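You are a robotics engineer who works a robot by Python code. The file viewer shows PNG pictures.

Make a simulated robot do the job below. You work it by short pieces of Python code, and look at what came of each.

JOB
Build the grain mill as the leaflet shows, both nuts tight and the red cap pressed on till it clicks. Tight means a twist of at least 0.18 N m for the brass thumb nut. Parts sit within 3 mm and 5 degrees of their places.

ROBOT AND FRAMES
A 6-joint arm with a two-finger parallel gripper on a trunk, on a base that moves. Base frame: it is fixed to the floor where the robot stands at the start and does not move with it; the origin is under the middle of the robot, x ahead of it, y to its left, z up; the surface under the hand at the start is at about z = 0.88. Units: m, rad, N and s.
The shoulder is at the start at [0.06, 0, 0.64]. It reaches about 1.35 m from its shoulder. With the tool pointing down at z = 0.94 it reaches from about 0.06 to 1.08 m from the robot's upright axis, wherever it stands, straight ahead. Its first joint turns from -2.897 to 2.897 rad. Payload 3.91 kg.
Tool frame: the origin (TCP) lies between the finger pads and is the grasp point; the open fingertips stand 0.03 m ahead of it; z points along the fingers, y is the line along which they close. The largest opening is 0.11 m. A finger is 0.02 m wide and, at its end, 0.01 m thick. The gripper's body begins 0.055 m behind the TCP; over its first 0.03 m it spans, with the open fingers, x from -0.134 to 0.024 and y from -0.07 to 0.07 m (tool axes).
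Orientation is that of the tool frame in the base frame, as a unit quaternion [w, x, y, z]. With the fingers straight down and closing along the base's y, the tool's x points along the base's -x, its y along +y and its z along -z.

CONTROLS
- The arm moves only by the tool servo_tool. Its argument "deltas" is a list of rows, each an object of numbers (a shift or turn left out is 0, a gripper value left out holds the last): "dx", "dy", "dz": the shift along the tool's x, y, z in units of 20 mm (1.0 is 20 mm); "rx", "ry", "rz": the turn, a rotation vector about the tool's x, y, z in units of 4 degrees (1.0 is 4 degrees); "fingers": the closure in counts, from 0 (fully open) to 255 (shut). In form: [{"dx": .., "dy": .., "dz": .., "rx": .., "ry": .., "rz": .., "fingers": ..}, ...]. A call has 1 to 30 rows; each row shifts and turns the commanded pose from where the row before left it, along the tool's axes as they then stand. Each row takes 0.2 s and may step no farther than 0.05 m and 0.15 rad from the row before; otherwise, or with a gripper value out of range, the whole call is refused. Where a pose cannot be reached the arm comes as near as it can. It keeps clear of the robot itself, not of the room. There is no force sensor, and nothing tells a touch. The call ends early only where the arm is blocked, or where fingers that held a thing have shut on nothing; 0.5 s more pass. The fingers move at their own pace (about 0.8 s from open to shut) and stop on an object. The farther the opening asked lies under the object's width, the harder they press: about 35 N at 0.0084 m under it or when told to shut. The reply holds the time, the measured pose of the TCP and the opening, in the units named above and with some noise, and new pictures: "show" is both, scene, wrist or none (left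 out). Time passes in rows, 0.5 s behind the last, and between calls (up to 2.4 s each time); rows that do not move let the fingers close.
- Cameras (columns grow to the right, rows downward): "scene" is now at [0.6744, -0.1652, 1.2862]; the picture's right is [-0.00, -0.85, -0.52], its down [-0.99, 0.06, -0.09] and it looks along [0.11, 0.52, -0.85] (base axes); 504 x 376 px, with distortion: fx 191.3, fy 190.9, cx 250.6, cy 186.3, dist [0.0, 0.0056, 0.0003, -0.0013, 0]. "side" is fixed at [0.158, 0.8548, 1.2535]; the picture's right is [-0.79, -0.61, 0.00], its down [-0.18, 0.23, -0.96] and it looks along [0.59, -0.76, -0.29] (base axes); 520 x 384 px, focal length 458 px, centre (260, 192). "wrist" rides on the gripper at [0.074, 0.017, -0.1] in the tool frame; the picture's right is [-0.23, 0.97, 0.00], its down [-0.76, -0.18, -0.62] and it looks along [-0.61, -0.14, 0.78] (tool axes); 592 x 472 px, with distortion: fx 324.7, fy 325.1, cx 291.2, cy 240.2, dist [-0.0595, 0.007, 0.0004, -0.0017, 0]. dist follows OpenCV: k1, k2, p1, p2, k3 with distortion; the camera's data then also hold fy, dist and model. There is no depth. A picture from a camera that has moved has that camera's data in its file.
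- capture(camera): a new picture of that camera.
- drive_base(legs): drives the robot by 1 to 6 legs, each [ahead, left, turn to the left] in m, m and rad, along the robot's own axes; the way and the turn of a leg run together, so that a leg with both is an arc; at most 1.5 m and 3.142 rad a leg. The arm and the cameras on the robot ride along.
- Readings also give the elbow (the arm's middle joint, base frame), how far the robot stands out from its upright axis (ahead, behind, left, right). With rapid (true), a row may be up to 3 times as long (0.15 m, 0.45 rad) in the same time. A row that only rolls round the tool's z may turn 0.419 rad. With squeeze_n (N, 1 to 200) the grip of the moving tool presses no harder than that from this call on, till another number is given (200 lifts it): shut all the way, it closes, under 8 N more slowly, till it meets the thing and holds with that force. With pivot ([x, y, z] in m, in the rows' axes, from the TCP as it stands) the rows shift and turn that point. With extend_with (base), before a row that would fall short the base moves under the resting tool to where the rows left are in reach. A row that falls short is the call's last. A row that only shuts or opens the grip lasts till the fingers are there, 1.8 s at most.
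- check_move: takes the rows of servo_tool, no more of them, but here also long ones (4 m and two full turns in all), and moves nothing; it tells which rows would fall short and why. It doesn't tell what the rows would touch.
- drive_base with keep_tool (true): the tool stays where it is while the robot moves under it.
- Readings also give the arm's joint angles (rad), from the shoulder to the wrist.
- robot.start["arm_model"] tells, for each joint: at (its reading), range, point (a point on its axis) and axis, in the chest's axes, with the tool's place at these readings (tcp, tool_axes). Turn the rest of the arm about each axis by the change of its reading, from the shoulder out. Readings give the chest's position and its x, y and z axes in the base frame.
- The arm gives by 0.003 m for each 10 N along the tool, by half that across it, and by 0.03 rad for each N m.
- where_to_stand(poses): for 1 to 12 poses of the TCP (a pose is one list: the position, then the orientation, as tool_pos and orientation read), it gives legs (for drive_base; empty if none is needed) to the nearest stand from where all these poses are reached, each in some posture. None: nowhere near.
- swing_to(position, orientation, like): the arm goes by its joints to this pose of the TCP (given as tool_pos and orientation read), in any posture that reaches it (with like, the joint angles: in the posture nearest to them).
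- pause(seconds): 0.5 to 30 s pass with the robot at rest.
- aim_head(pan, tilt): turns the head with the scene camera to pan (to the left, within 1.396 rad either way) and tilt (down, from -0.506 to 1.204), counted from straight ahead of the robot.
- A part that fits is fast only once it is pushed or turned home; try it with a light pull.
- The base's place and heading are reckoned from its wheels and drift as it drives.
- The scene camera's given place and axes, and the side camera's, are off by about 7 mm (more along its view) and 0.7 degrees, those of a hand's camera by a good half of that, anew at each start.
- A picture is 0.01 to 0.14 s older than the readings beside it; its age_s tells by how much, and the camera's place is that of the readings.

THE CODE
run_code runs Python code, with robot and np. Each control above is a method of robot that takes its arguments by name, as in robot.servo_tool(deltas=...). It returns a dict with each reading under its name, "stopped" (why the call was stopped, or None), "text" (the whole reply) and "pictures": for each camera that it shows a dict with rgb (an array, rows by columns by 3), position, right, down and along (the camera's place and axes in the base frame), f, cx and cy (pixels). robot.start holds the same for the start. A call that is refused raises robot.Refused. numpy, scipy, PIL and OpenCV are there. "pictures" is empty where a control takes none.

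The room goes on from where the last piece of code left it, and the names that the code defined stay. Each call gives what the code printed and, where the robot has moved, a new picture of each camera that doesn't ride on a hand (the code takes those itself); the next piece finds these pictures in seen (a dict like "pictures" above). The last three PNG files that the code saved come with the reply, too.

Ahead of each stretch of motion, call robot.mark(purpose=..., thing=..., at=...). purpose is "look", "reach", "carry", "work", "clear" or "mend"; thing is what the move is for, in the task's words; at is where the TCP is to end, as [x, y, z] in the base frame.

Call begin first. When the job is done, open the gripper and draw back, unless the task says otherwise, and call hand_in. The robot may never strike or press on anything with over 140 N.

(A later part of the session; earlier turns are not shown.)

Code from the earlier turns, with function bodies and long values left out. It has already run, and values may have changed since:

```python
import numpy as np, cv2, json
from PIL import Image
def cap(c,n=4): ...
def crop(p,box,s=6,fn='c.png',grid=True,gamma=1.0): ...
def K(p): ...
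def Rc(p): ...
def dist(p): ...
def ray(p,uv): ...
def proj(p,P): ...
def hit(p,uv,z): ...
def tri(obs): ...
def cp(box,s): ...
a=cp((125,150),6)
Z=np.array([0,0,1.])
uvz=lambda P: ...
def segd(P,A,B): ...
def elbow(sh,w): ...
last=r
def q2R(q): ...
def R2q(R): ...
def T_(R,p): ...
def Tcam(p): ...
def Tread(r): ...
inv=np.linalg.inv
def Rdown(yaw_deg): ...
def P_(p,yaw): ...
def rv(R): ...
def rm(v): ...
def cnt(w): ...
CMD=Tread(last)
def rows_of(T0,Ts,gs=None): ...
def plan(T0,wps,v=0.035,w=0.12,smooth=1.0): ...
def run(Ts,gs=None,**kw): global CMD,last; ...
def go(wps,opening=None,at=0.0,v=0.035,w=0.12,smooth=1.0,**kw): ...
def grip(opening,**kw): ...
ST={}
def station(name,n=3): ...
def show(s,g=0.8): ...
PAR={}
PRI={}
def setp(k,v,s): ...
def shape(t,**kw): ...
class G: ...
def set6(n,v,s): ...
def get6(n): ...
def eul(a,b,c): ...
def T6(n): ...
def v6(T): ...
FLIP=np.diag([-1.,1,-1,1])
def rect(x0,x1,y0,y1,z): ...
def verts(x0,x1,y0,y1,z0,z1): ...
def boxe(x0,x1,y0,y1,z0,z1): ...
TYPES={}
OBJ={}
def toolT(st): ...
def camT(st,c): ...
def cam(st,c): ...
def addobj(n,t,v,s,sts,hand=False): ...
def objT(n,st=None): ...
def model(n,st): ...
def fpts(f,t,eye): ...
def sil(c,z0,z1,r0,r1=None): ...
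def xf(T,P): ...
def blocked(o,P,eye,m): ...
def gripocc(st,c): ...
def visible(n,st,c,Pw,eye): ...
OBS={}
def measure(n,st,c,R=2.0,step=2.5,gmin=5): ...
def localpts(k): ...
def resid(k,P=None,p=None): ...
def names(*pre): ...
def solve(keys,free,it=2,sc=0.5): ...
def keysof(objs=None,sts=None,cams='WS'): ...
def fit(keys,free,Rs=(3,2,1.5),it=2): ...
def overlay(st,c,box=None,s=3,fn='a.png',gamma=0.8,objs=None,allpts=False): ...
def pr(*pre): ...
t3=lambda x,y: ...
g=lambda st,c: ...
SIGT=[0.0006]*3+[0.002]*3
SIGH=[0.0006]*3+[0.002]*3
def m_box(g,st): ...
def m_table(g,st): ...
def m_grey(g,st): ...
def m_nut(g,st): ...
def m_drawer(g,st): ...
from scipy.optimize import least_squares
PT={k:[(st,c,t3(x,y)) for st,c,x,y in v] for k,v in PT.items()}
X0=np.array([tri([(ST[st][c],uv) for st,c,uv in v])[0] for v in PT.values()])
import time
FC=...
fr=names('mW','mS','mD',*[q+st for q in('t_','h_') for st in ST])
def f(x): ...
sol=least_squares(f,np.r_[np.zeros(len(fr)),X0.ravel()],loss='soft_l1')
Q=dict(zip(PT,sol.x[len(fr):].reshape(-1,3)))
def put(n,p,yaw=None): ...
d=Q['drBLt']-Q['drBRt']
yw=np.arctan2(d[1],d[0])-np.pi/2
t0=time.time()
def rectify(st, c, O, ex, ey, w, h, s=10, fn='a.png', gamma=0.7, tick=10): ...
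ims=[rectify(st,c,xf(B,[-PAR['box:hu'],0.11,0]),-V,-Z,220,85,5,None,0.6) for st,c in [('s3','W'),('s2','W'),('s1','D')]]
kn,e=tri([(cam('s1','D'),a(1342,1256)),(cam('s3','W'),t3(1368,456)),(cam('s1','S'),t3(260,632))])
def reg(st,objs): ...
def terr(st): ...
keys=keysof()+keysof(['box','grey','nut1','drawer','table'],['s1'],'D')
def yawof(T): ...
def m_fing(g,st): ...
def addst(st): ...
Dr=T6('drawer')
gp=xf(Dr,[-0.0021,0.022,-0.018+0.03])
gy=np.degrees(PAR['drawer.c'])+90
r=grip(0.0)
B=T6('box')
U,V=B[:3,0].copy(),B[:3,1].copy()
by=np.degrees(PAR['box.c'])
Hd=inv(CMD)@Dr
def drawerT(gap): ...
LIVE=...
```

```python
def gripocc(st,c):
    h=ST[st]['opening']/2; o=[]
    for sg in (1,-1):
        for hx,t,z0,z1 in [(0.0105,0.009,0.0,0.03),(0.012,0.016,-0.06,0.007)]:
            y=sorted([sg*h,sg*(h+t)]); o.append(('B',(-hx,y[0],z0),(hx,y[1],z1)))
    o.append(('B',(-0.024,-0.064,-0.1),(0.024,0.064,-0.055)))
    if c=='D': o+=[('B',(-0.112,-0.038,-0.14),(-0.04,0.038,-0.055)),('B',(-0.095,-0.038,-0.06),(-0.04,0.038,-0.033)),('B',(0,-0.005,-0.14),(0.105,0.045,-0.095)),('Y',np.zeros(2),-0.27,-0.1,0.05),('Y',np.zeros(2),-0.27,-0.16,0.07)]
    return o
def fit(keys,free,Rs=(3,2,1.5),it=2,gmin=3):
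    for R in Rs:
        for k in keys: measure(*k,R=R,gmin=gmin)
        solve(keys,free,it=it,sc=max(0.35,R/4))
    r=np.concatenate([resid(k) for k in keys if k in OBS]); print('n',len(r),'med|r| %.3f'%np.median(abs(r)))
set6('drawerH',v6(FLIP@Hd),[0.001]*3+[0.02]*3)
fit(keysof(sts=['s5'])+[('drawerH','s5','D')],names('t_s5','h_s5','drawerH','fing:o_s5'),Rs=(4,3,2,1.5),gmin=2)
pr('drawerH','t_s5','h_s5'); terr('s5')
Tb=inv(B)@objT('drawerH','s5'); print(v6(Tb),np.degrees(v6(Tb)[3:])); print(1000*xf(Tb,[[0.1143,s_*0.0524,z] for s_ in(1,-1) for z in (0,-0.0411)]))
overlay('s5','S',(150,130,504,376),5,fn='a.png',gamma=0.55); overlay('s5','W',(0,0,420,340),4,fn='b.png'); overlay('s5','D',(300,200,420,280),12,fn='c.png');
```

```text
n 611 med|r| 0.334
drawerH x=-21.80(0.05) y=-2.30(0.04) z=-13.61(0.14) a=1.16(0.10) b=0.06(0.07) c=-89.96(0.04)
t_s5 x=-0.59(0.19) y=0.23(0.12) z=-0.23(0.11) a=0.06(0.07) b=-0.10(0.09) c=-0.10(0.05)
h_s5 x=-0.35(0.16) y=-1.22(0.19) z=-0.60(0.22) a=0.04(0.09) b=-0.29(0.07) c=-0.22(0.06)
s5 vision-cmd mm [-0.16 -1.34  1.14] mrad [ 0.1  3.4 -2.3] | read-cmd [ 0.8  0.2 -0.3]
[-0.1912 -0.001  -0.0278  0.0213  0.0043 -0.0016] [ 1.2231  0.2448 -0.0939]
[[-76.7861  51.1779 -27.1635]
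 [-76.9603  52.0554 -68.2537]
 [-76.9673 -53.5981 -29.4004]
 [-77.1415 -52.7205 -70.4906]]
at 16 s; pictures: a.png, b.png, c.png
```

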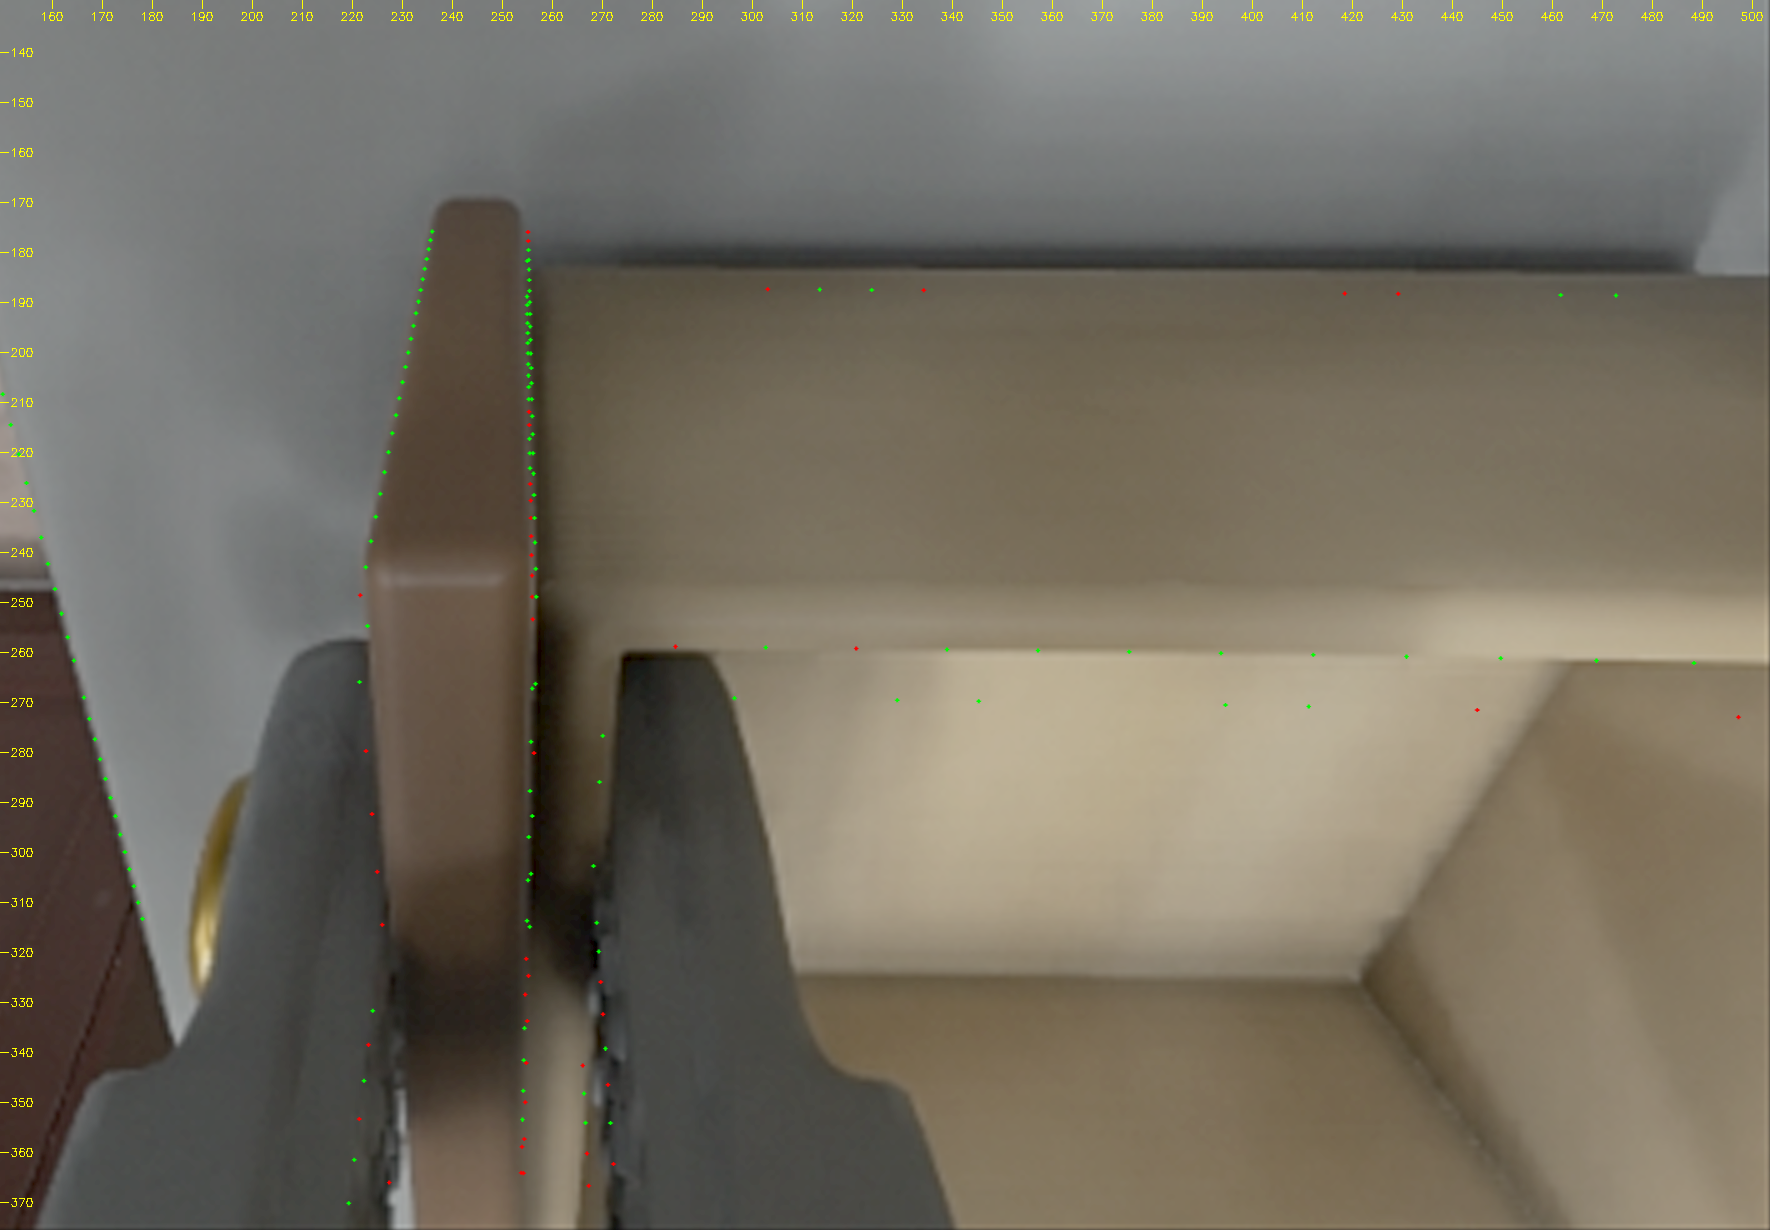

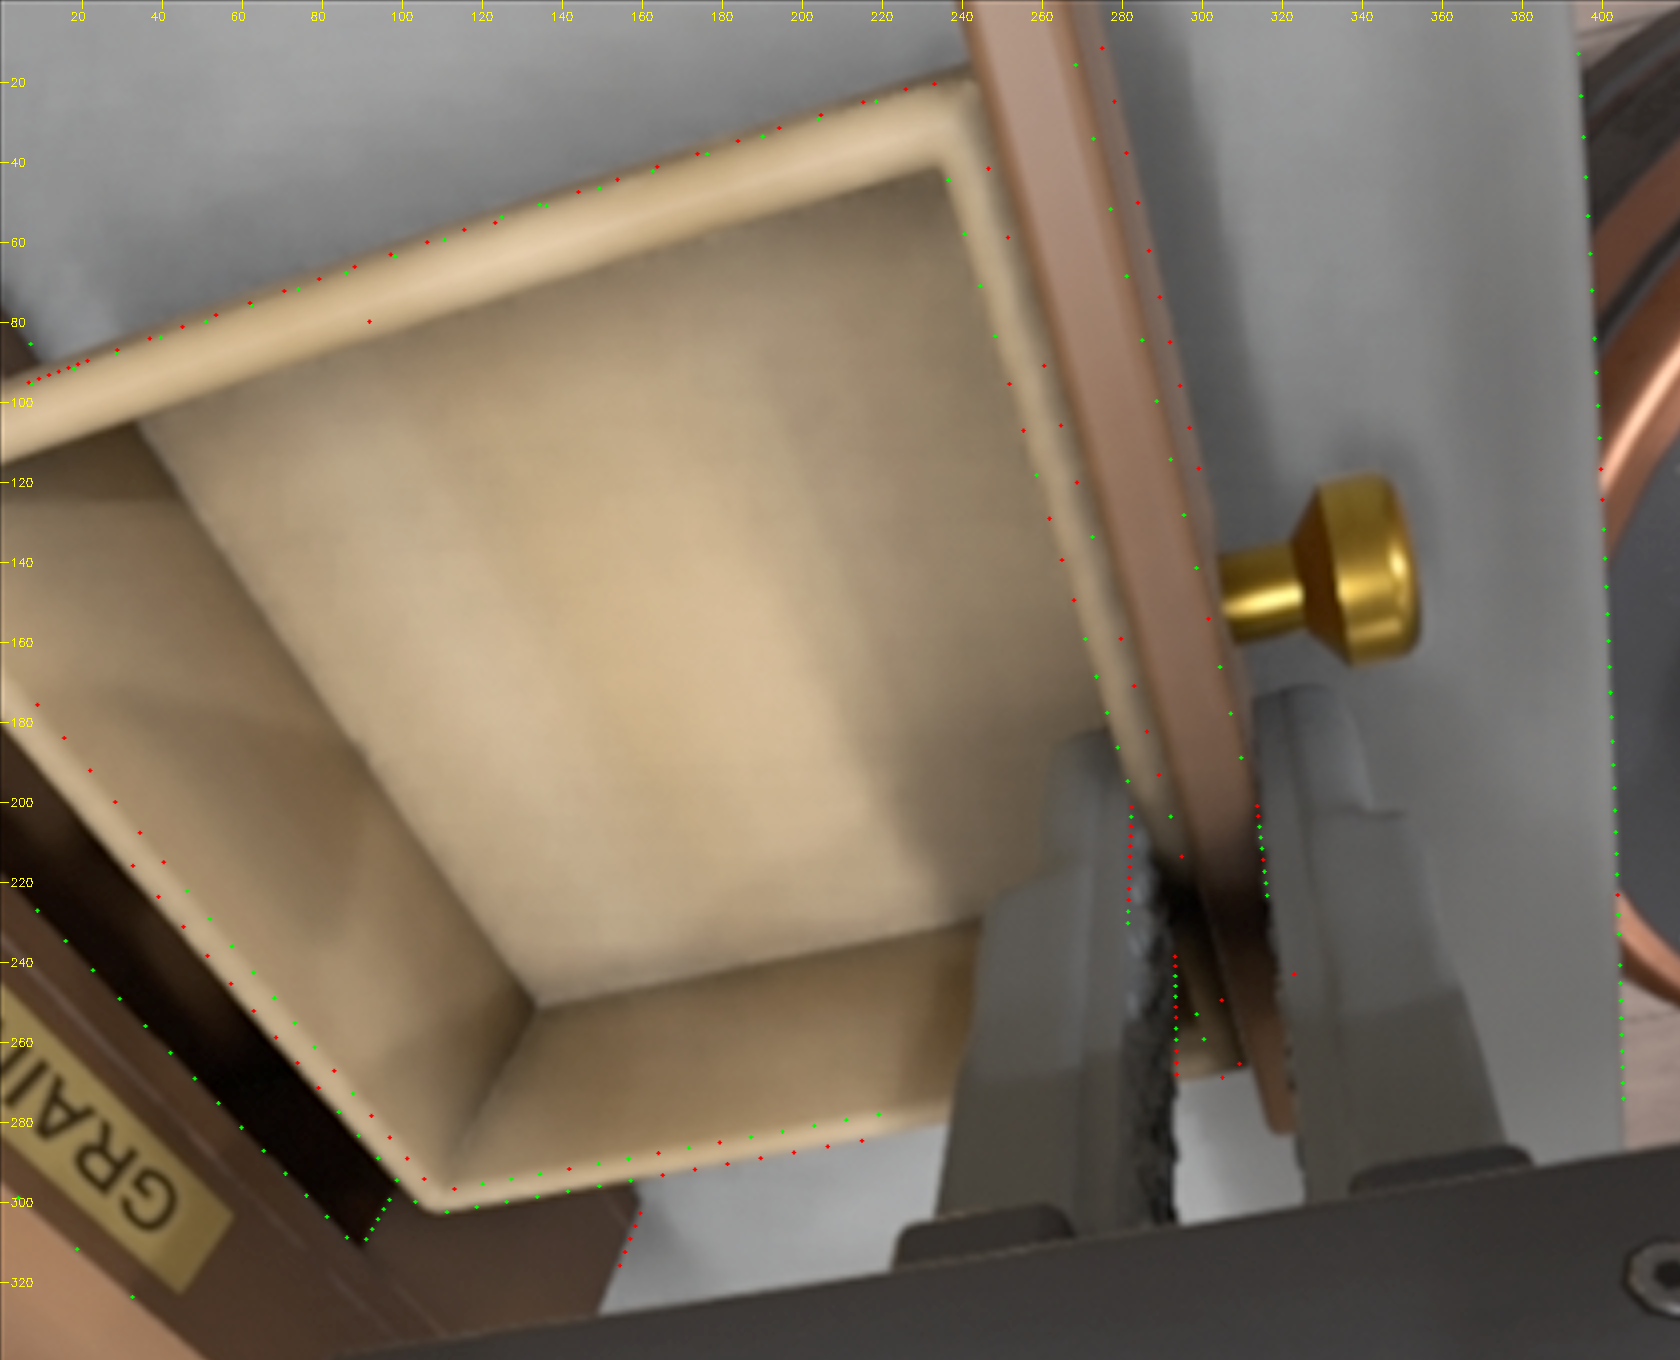

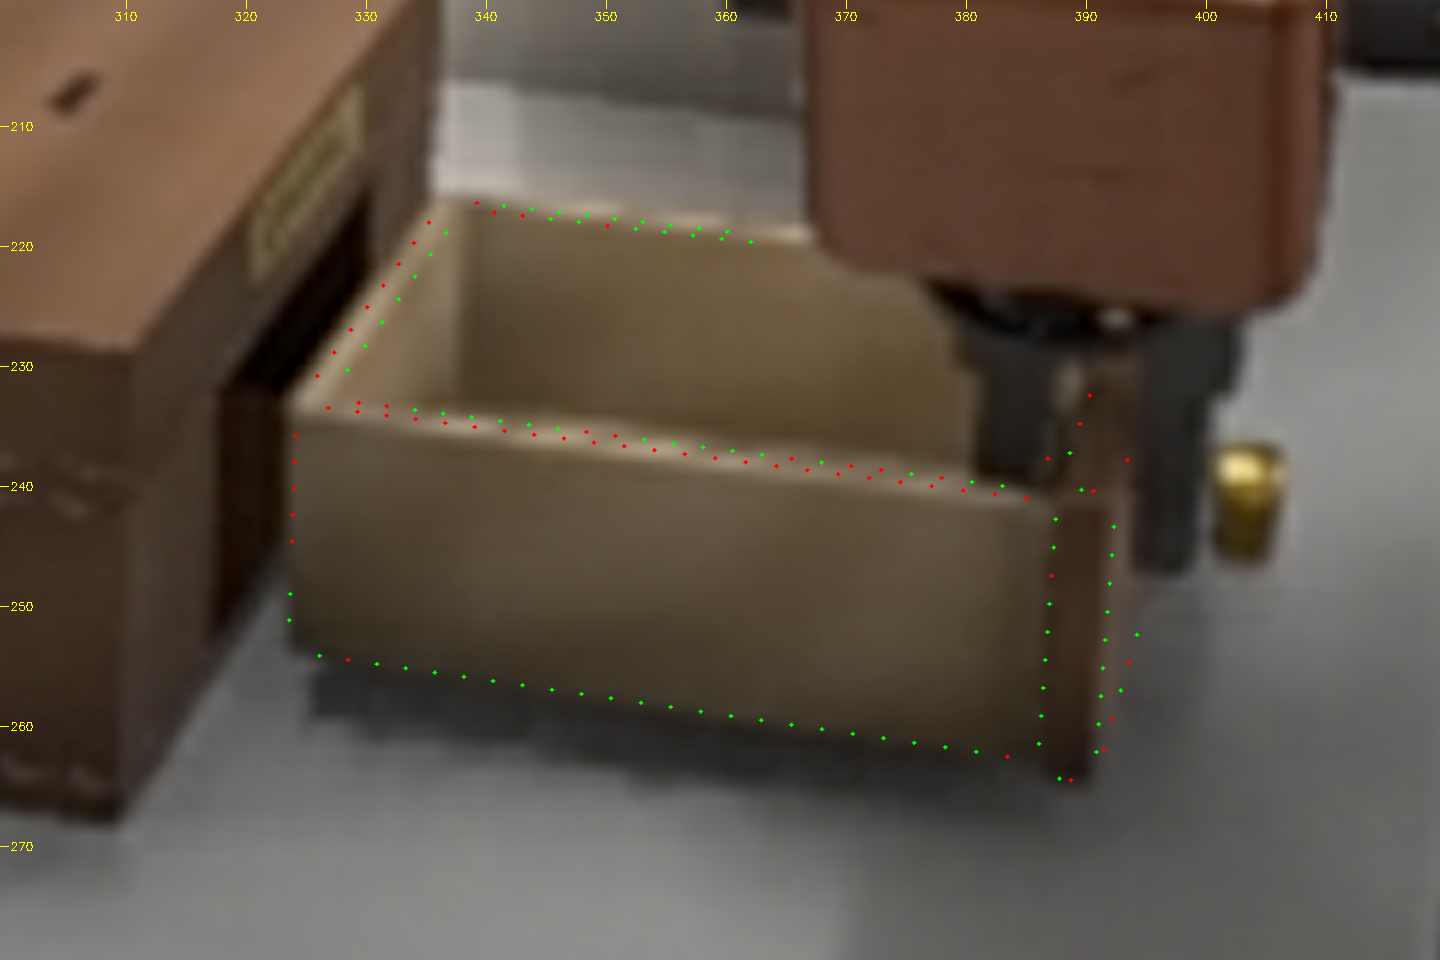

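```python
def fit(keys,free,Rs=(3,2,1.5),it=2,gmin=3,quiet=False):
    for R in Rs:
        for k in keys: measure(*k,R=R,gmin=gmin)
        solve(keys,free,it=it,sc=max(0.35,R/4))
    ks=[k for k in keys if k in OBS]; r=np.concatenate([resid(k) for k in ks]); w=np.concatenate([OBS[k]['w'] for k in ks]); sc=(w*np.exp(-0.5*(r/0.6)**2)).sum()
    if not quiet: print('n',len(r),'med|r| %.3f score %.1f'%(np.median(abs(r)),sc))
    return sc
rng=np.random.default_rng(0)
def multifit(keys,free,spread,N=20,Rs=(3,2,1.5),**kw):
    P0={k:PAR[k] for k in free}; res=[]
    for i in range(N):
        PAR.update(P0)
        if i:
            for k,s_ in spread.items(): PAR[k]+=rng.normal()*s_
        sc=fit(keys,free,Rs=Rs,quiet=True,**kw); res.append((sc,{k:PAR[k] for k in free}))
    res.sort(key=lambda x:-x[0]); print('scores',np.round([x[0] for x in res[:8]],1)); PAR.update(res[0][1]); fit(keys,free,Rs=(1.5,1.25),**kw)
set6('drawerH',v6(FLIP@Hd),[0.003]*3+[0.03]*3); PAR['drawerH.x']+=0.002
multifit(keysof(sts=['s5'])+[('drawerH','s5','D')],names('t_s5','h_s5','drawerH','fing:o_s5'),{'drawerH.x':0.0015,'drawerH.z':0.0015,'drawerH.a':0.01})
pr('drawerH','t_s5','h_s5'); terr('s5')
Tb=inv(B)@objT('drawerH','s5'); print(v6(Tb),np.degrees(v6(Tb)[3:])); print(1000*xf(Tb,[[0.1143,s_*0.0524,z] for s_ in(1,-1) for z in (0,-0.0411)]))
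overlay('s5','S',(150,130,504,376),5,fn='a.png',gamma=0.55); overlay('s5','W',(0,0,420,340),4,fn='b.png'); overlay('s5','D',(300,200,420,280),12,fn='c.png');
```

```text
scores [384.2 378.8 376.8 368.  365.2 362.9 359.2 357.4]
n 580 med|r| 0.255 score 385.4
drawerH x=-20.66(0.05) y=-2.32(0.04) z=-13.80(0.13) a=0.04(0.07) b=-0.06(0.07) c=-90.06(0.04)
t_s5 x=-0.45(0.19) y=0.10(0.12) z=-0.28(0.10) a=-0.02(0.07) b=-0.10(0.09) c=-0.15(0.05)
h_s5 x=-0.30(0.15) y=-1.41(0.18) z=-1.57(0.22) a=0.07(0.09) b=-0.13(0.07) c=-0.10(0.06)
s5 vision-cmd mm [-0.   -1.44  1.19] mrad [-0.3  4.8 -1.5] | read-cmd [ 0.8  0.2 -0.3]
[-0.191  -0.     -0.0279  0.0017  0.0035 -0.0024] [ 0.0988  0.2023 -0.1393]
[[-76.6026  52.0939 -28.2526]
 [-76.7476  52.1651 -69.3523]
 [-76.858  -52.7056 -28.4333]
 [-77.0029 -52.6344 -69.533 ]]
at 16 s; pictures: a.png, b.png, c.png
```

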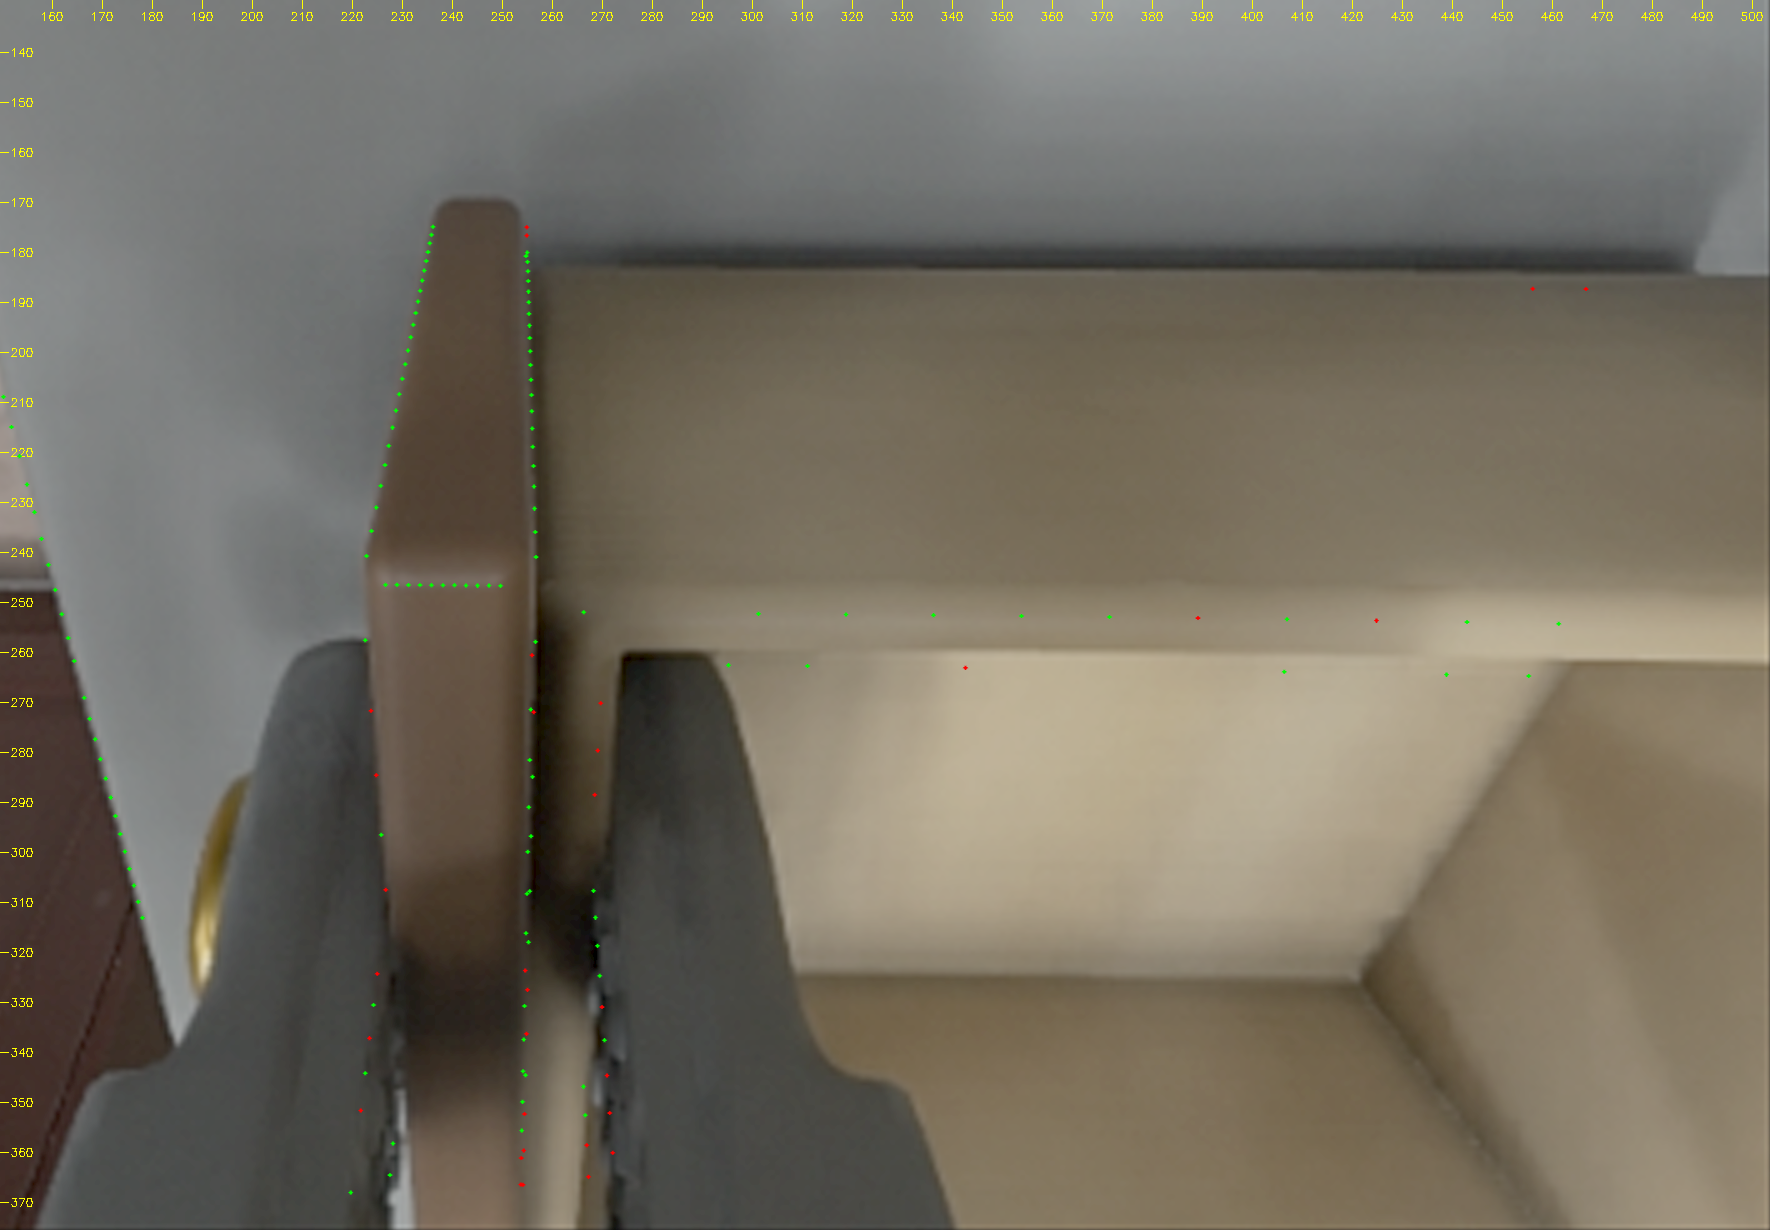

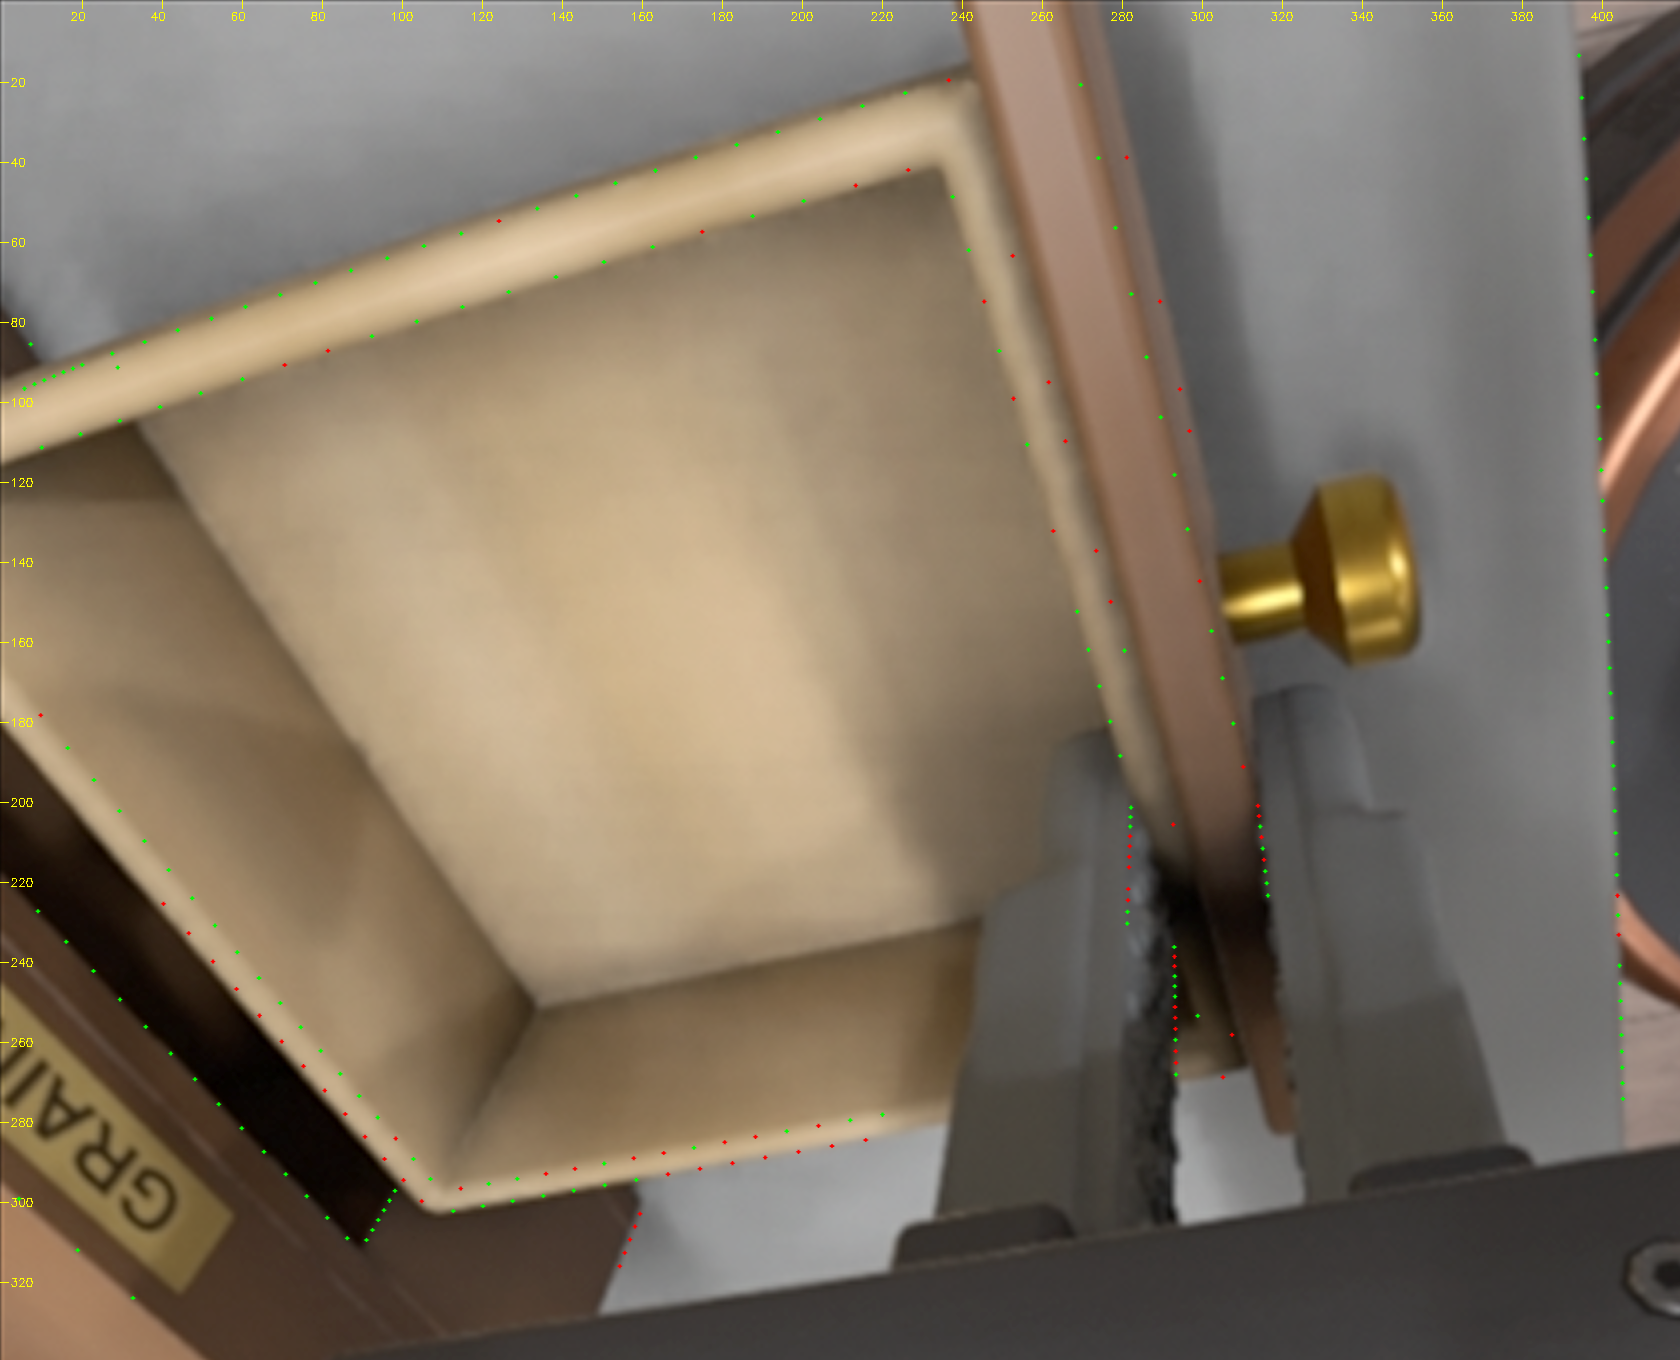

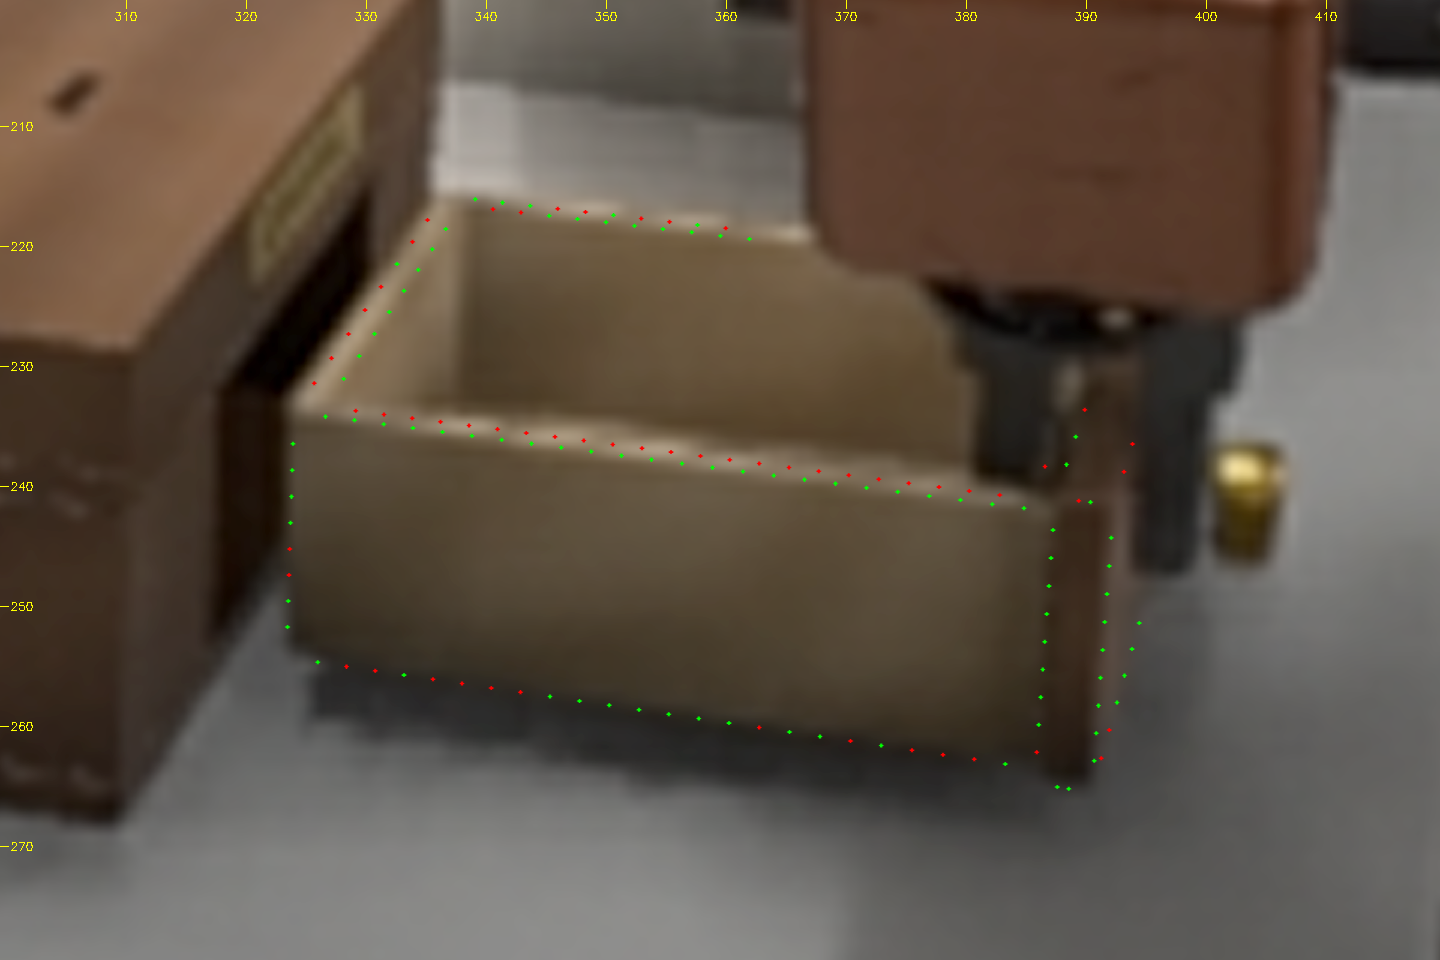

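```python
def sh(T,d): T=T.copy(); T[:3,3]+=d; return T
def err(): return Tread(last)[:3,3]-CMD[:3,3]
T0=sh(CMD,0.0007*Z+0.0001*V)
go([sh(T0,0.005*U),sh(T0,0.018*U)],v=0.007)
print(uvz(err())*1000)
if abs(err()@U)<0.0022:
    go(sh(T0,0.096*U-0.0005*Z),v=0.018)
    print(uvz(err())*1000)
s=station('s6'); reg('s6',LIVE+['drawerH'])
fit(keysof(['box','table','fing'],sts=['s6']),names('t_s6','h_s6','fing:o_s6'),Rs=(5,3,2,1.5)); terr('s6')
Tb=inv(B)@objT('drawerH','s6'); print(v6(Tb),np.degrees(v6(Tb)[3:]))
overlay('s6','S',fn='a.png',gamma=0.6); overlay('s6','W',fn='b.png');
```

```text
t 17.3 pos [0.463  0.1094 0.9424] yaw 106.42 err mm [-0.6 -0.2 -0.3] mrad [ 0.8  4.4 -4.6] open 0.0122 stopped None
[-0.6127 -0.062  -0.2632]
t 19.2 pos [0.5381 0.132  0.944 ] yaw 106.42 err mm [-0.2 -0.   1.8] mrad [ 1.6 -1.2 -4.6] open 0.0122 stopped None
[-0.1859  0.0265  1.8368]
s6 W->S [0.0144 0.0657 0.1409] [ 0.037  -1.5504  2.4655]
n 349 med|r| 0.197 score 245.5
s6 vision-cmd mm [-0.31 -1.23  0.67] mrad [-3.3 -1.3 -0.4] | read-cmd [-0.2 -0.   1.8]
[-0.0952  0.0003 -0.0282 -0.0029 -0.0014 -0.0014] [-0.1661 -0.0807 -0.0811]
at 19 s; pictures: scene, side, a.png, b.png
```

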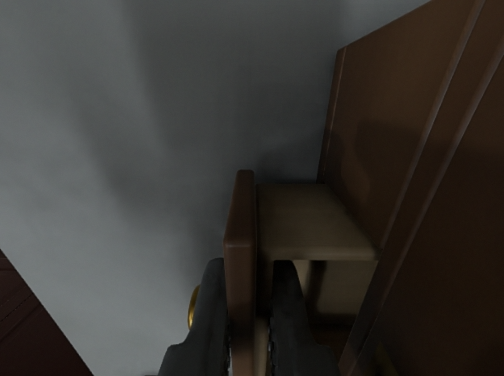

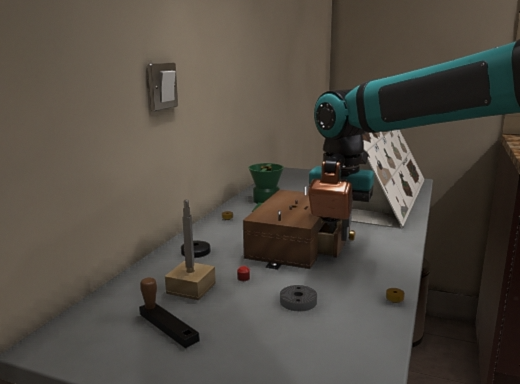

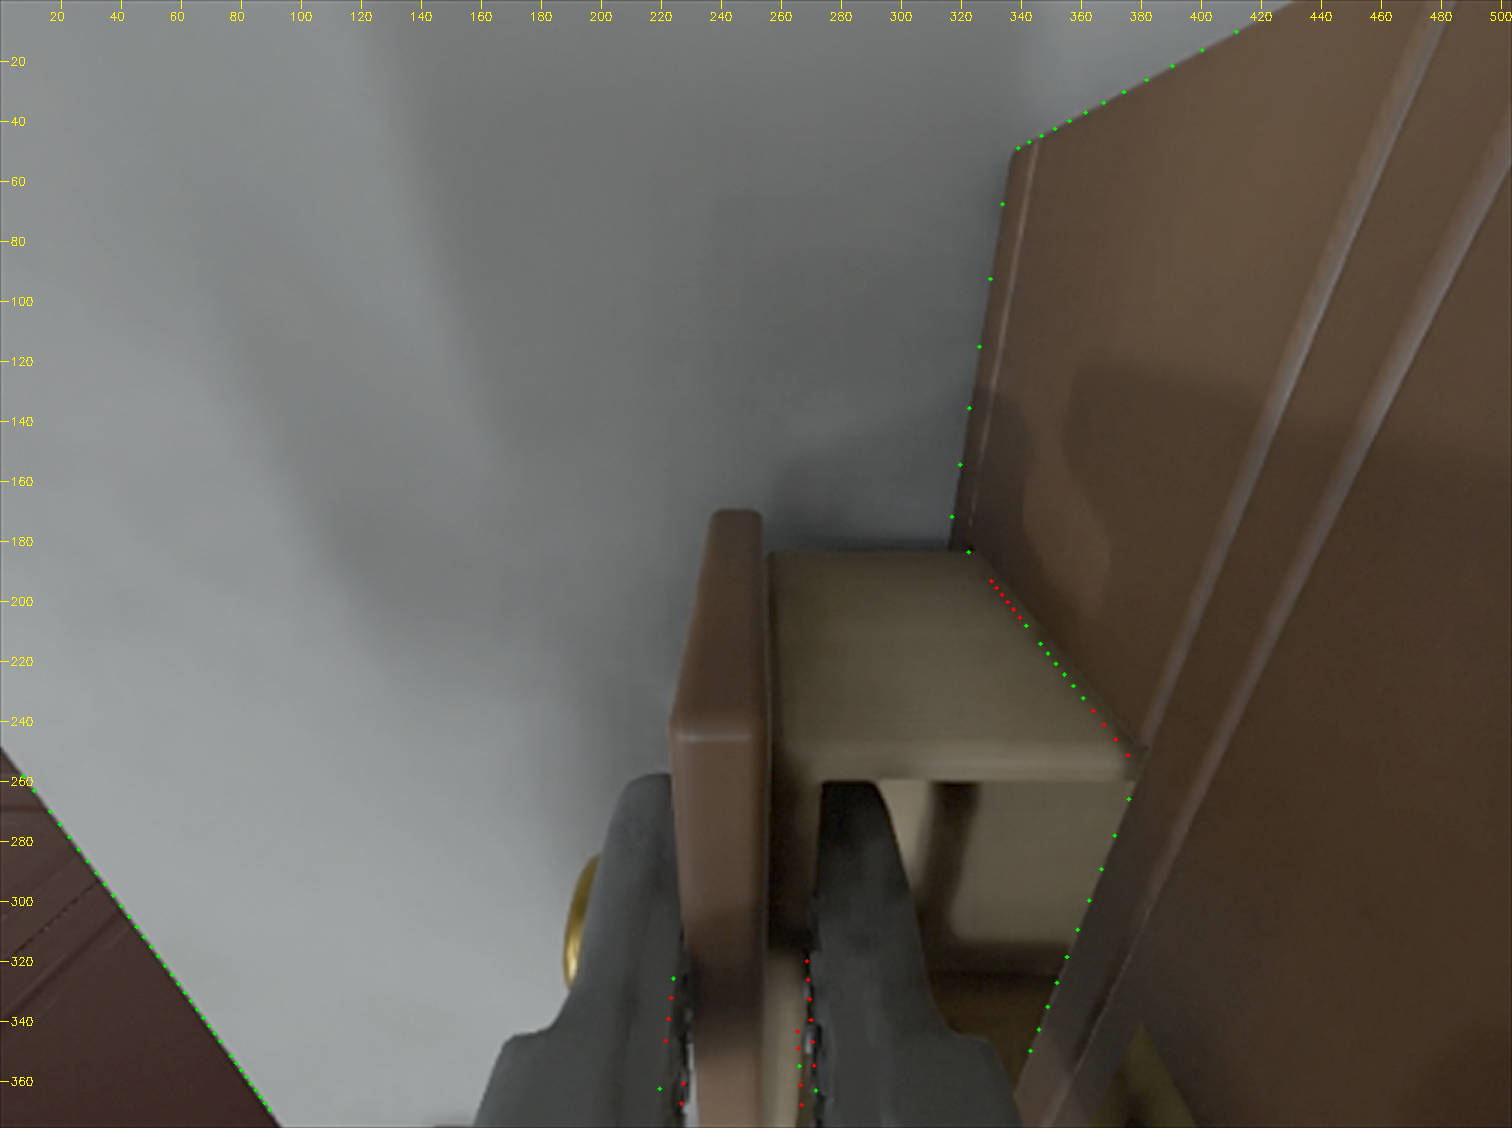

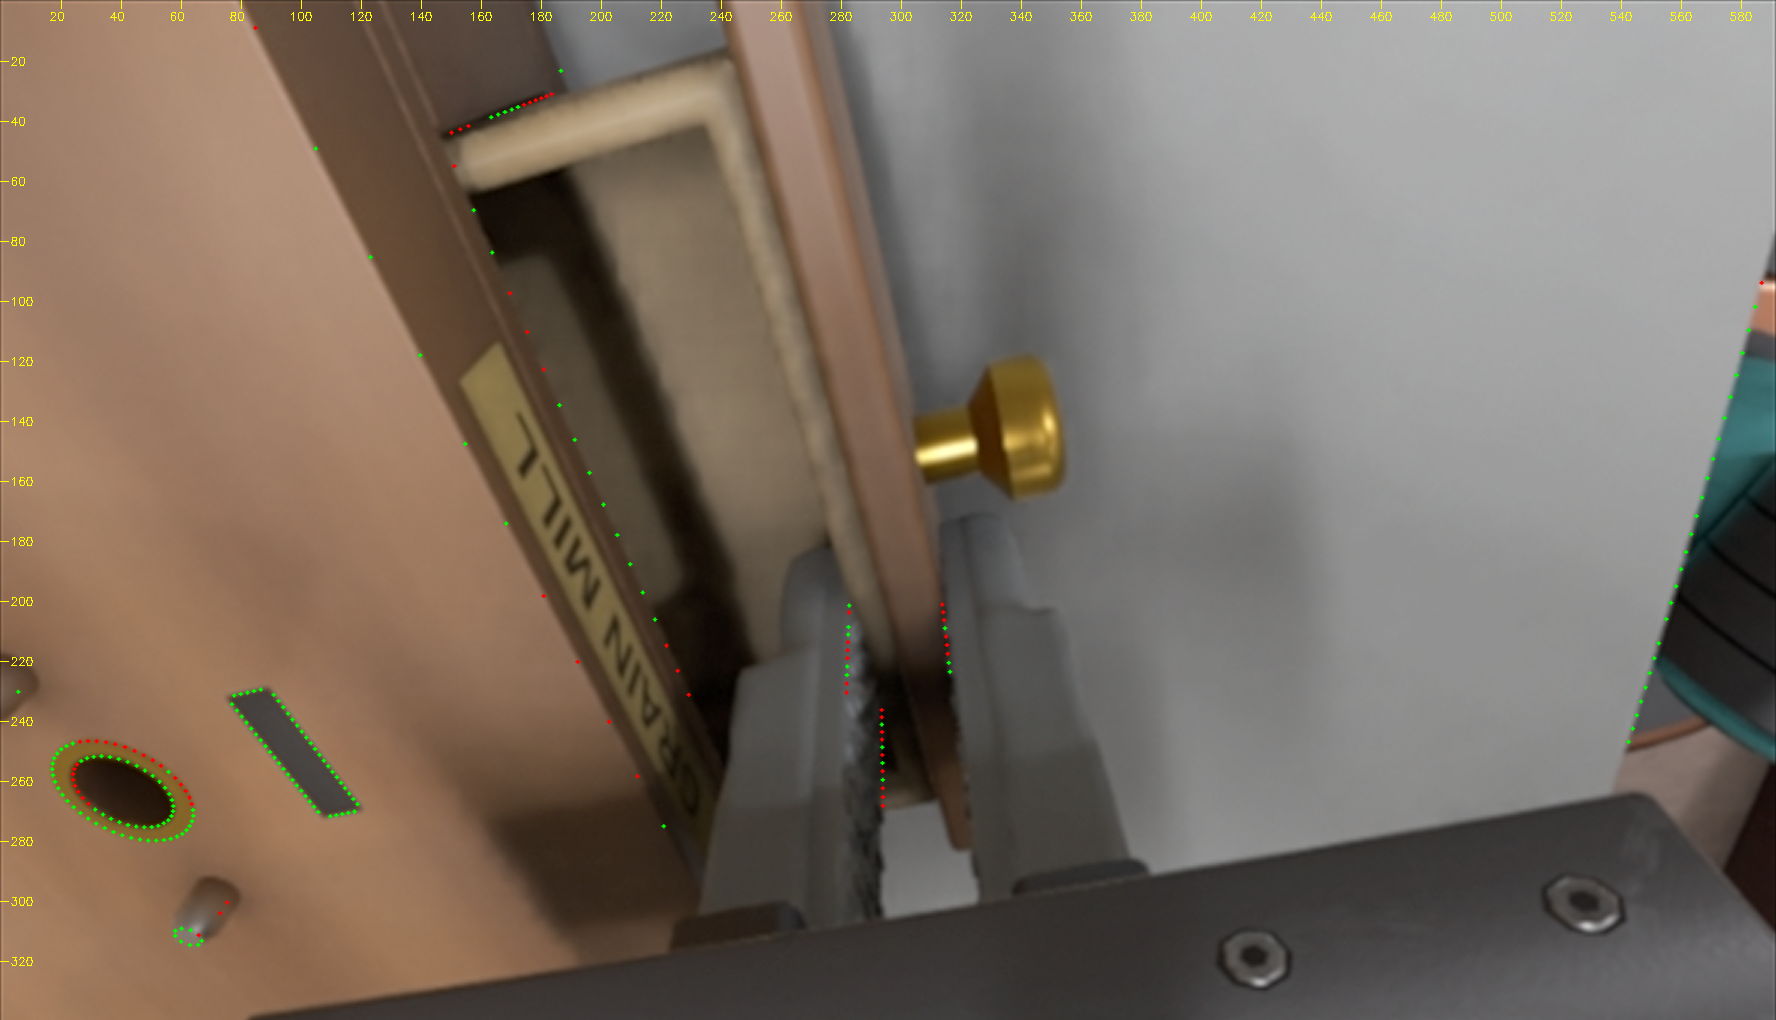

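```python
Td=objT('drawerH','s6'); kf=xf(inv(Td),hit(cam('s6','W'),t3(1063,422),Td[2,3]-0.0172)); print('knob front',kf)
def bp(u,v,z): return xf(B,[u,v,z])
hu=PAR['box:hu']; zk=-0.029-0.0172-0.009+0.03; uend=-hu+kf[0]-0.0095-0.0085
robot.mark(purpose='work',thing='drawer',at=bp(uend,0,zk).tolist())
grip(0.019)
y0=by+90
go([sh(CMD,0.034*Z),P_(bp(uend-0.0305-0.008,0.014,zk+0.04),y0),P_(bp(uend-0.0305-0.008,0.001,zk),y0),P_(bp(uend-0.008,0.001,zk),y0),P_(bp(uend+0.0015,0.001,zk),y0)],v=[0.016,0.02,0.02,0.012,0.005],smooth=0.6)
print(uvz(err())*1000)
s=station('s7'); reg('s7',LIVE)
addobj('drawer2','drawer',v6(B@T_(np.eye(3),[-hu,0,-0.029])),[0.002]*3+[0.005]*3,['s7'])
fit(keysof(['box','table','fing'],sts=['s7']),names('t_s7','h_s7','fing:o_s7'),Rs=(5,3,2,1.5)); terr('s7')
multifit(keysof(['drawer2'],['s7'],'WSD'),names('drawer2'),{'drawer2.x':0.001,'drawer2.y':0.001,'drawer2.z':0.001},N=10)
Tb=inv(B)@objT('drawer2','s7'); print(v6(Tb)*1000,hu)
overlay('s7','S',fn='a.png',gamma=0.6); overlay('s7','W',fn='b.png');
```

```text
knob front [-0.0298  0.0002 -0.0172]
t 19.7 pos [0.5379 0.1322 0.9439] yaw 106.42 err mm [-0.4  0.2  1.7] mrad [ 1.2  1.6 -4.6] open 0.0193 stopped None
t 22.6 pos [0.5294 0.1065 0.9328] yaw 106.42 err mm [-1.3 -1.2  0.7] mrad [ 1.2  1.6 -4.6] open 0.0185 stopped None
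[-1.6335 -0.8025  0.7368]
s7 W->S [0.0144 0.0671 0.1404] [ 0.0378 -1.5523  2.4652]
n 337 med|r| 0.253 score 223.6
s7 vision-cmd mm [-1.16 -1.33  1.02] mrad [-1.1  2.3 -1. ] | read-cmd [-1.3 -1.2  0.7]
scores [50.7 49.3 45.3 44.3 43.  37.9 36.6 34.2]
n 106 med|r| 0.436 score 43.7
[-64.3403  -0.1003 -29.3153   2.7748  -5.2484  -6.7043] 0.0647410938440793
at 23 s; pictures: scene, side, a.png, b.png
```

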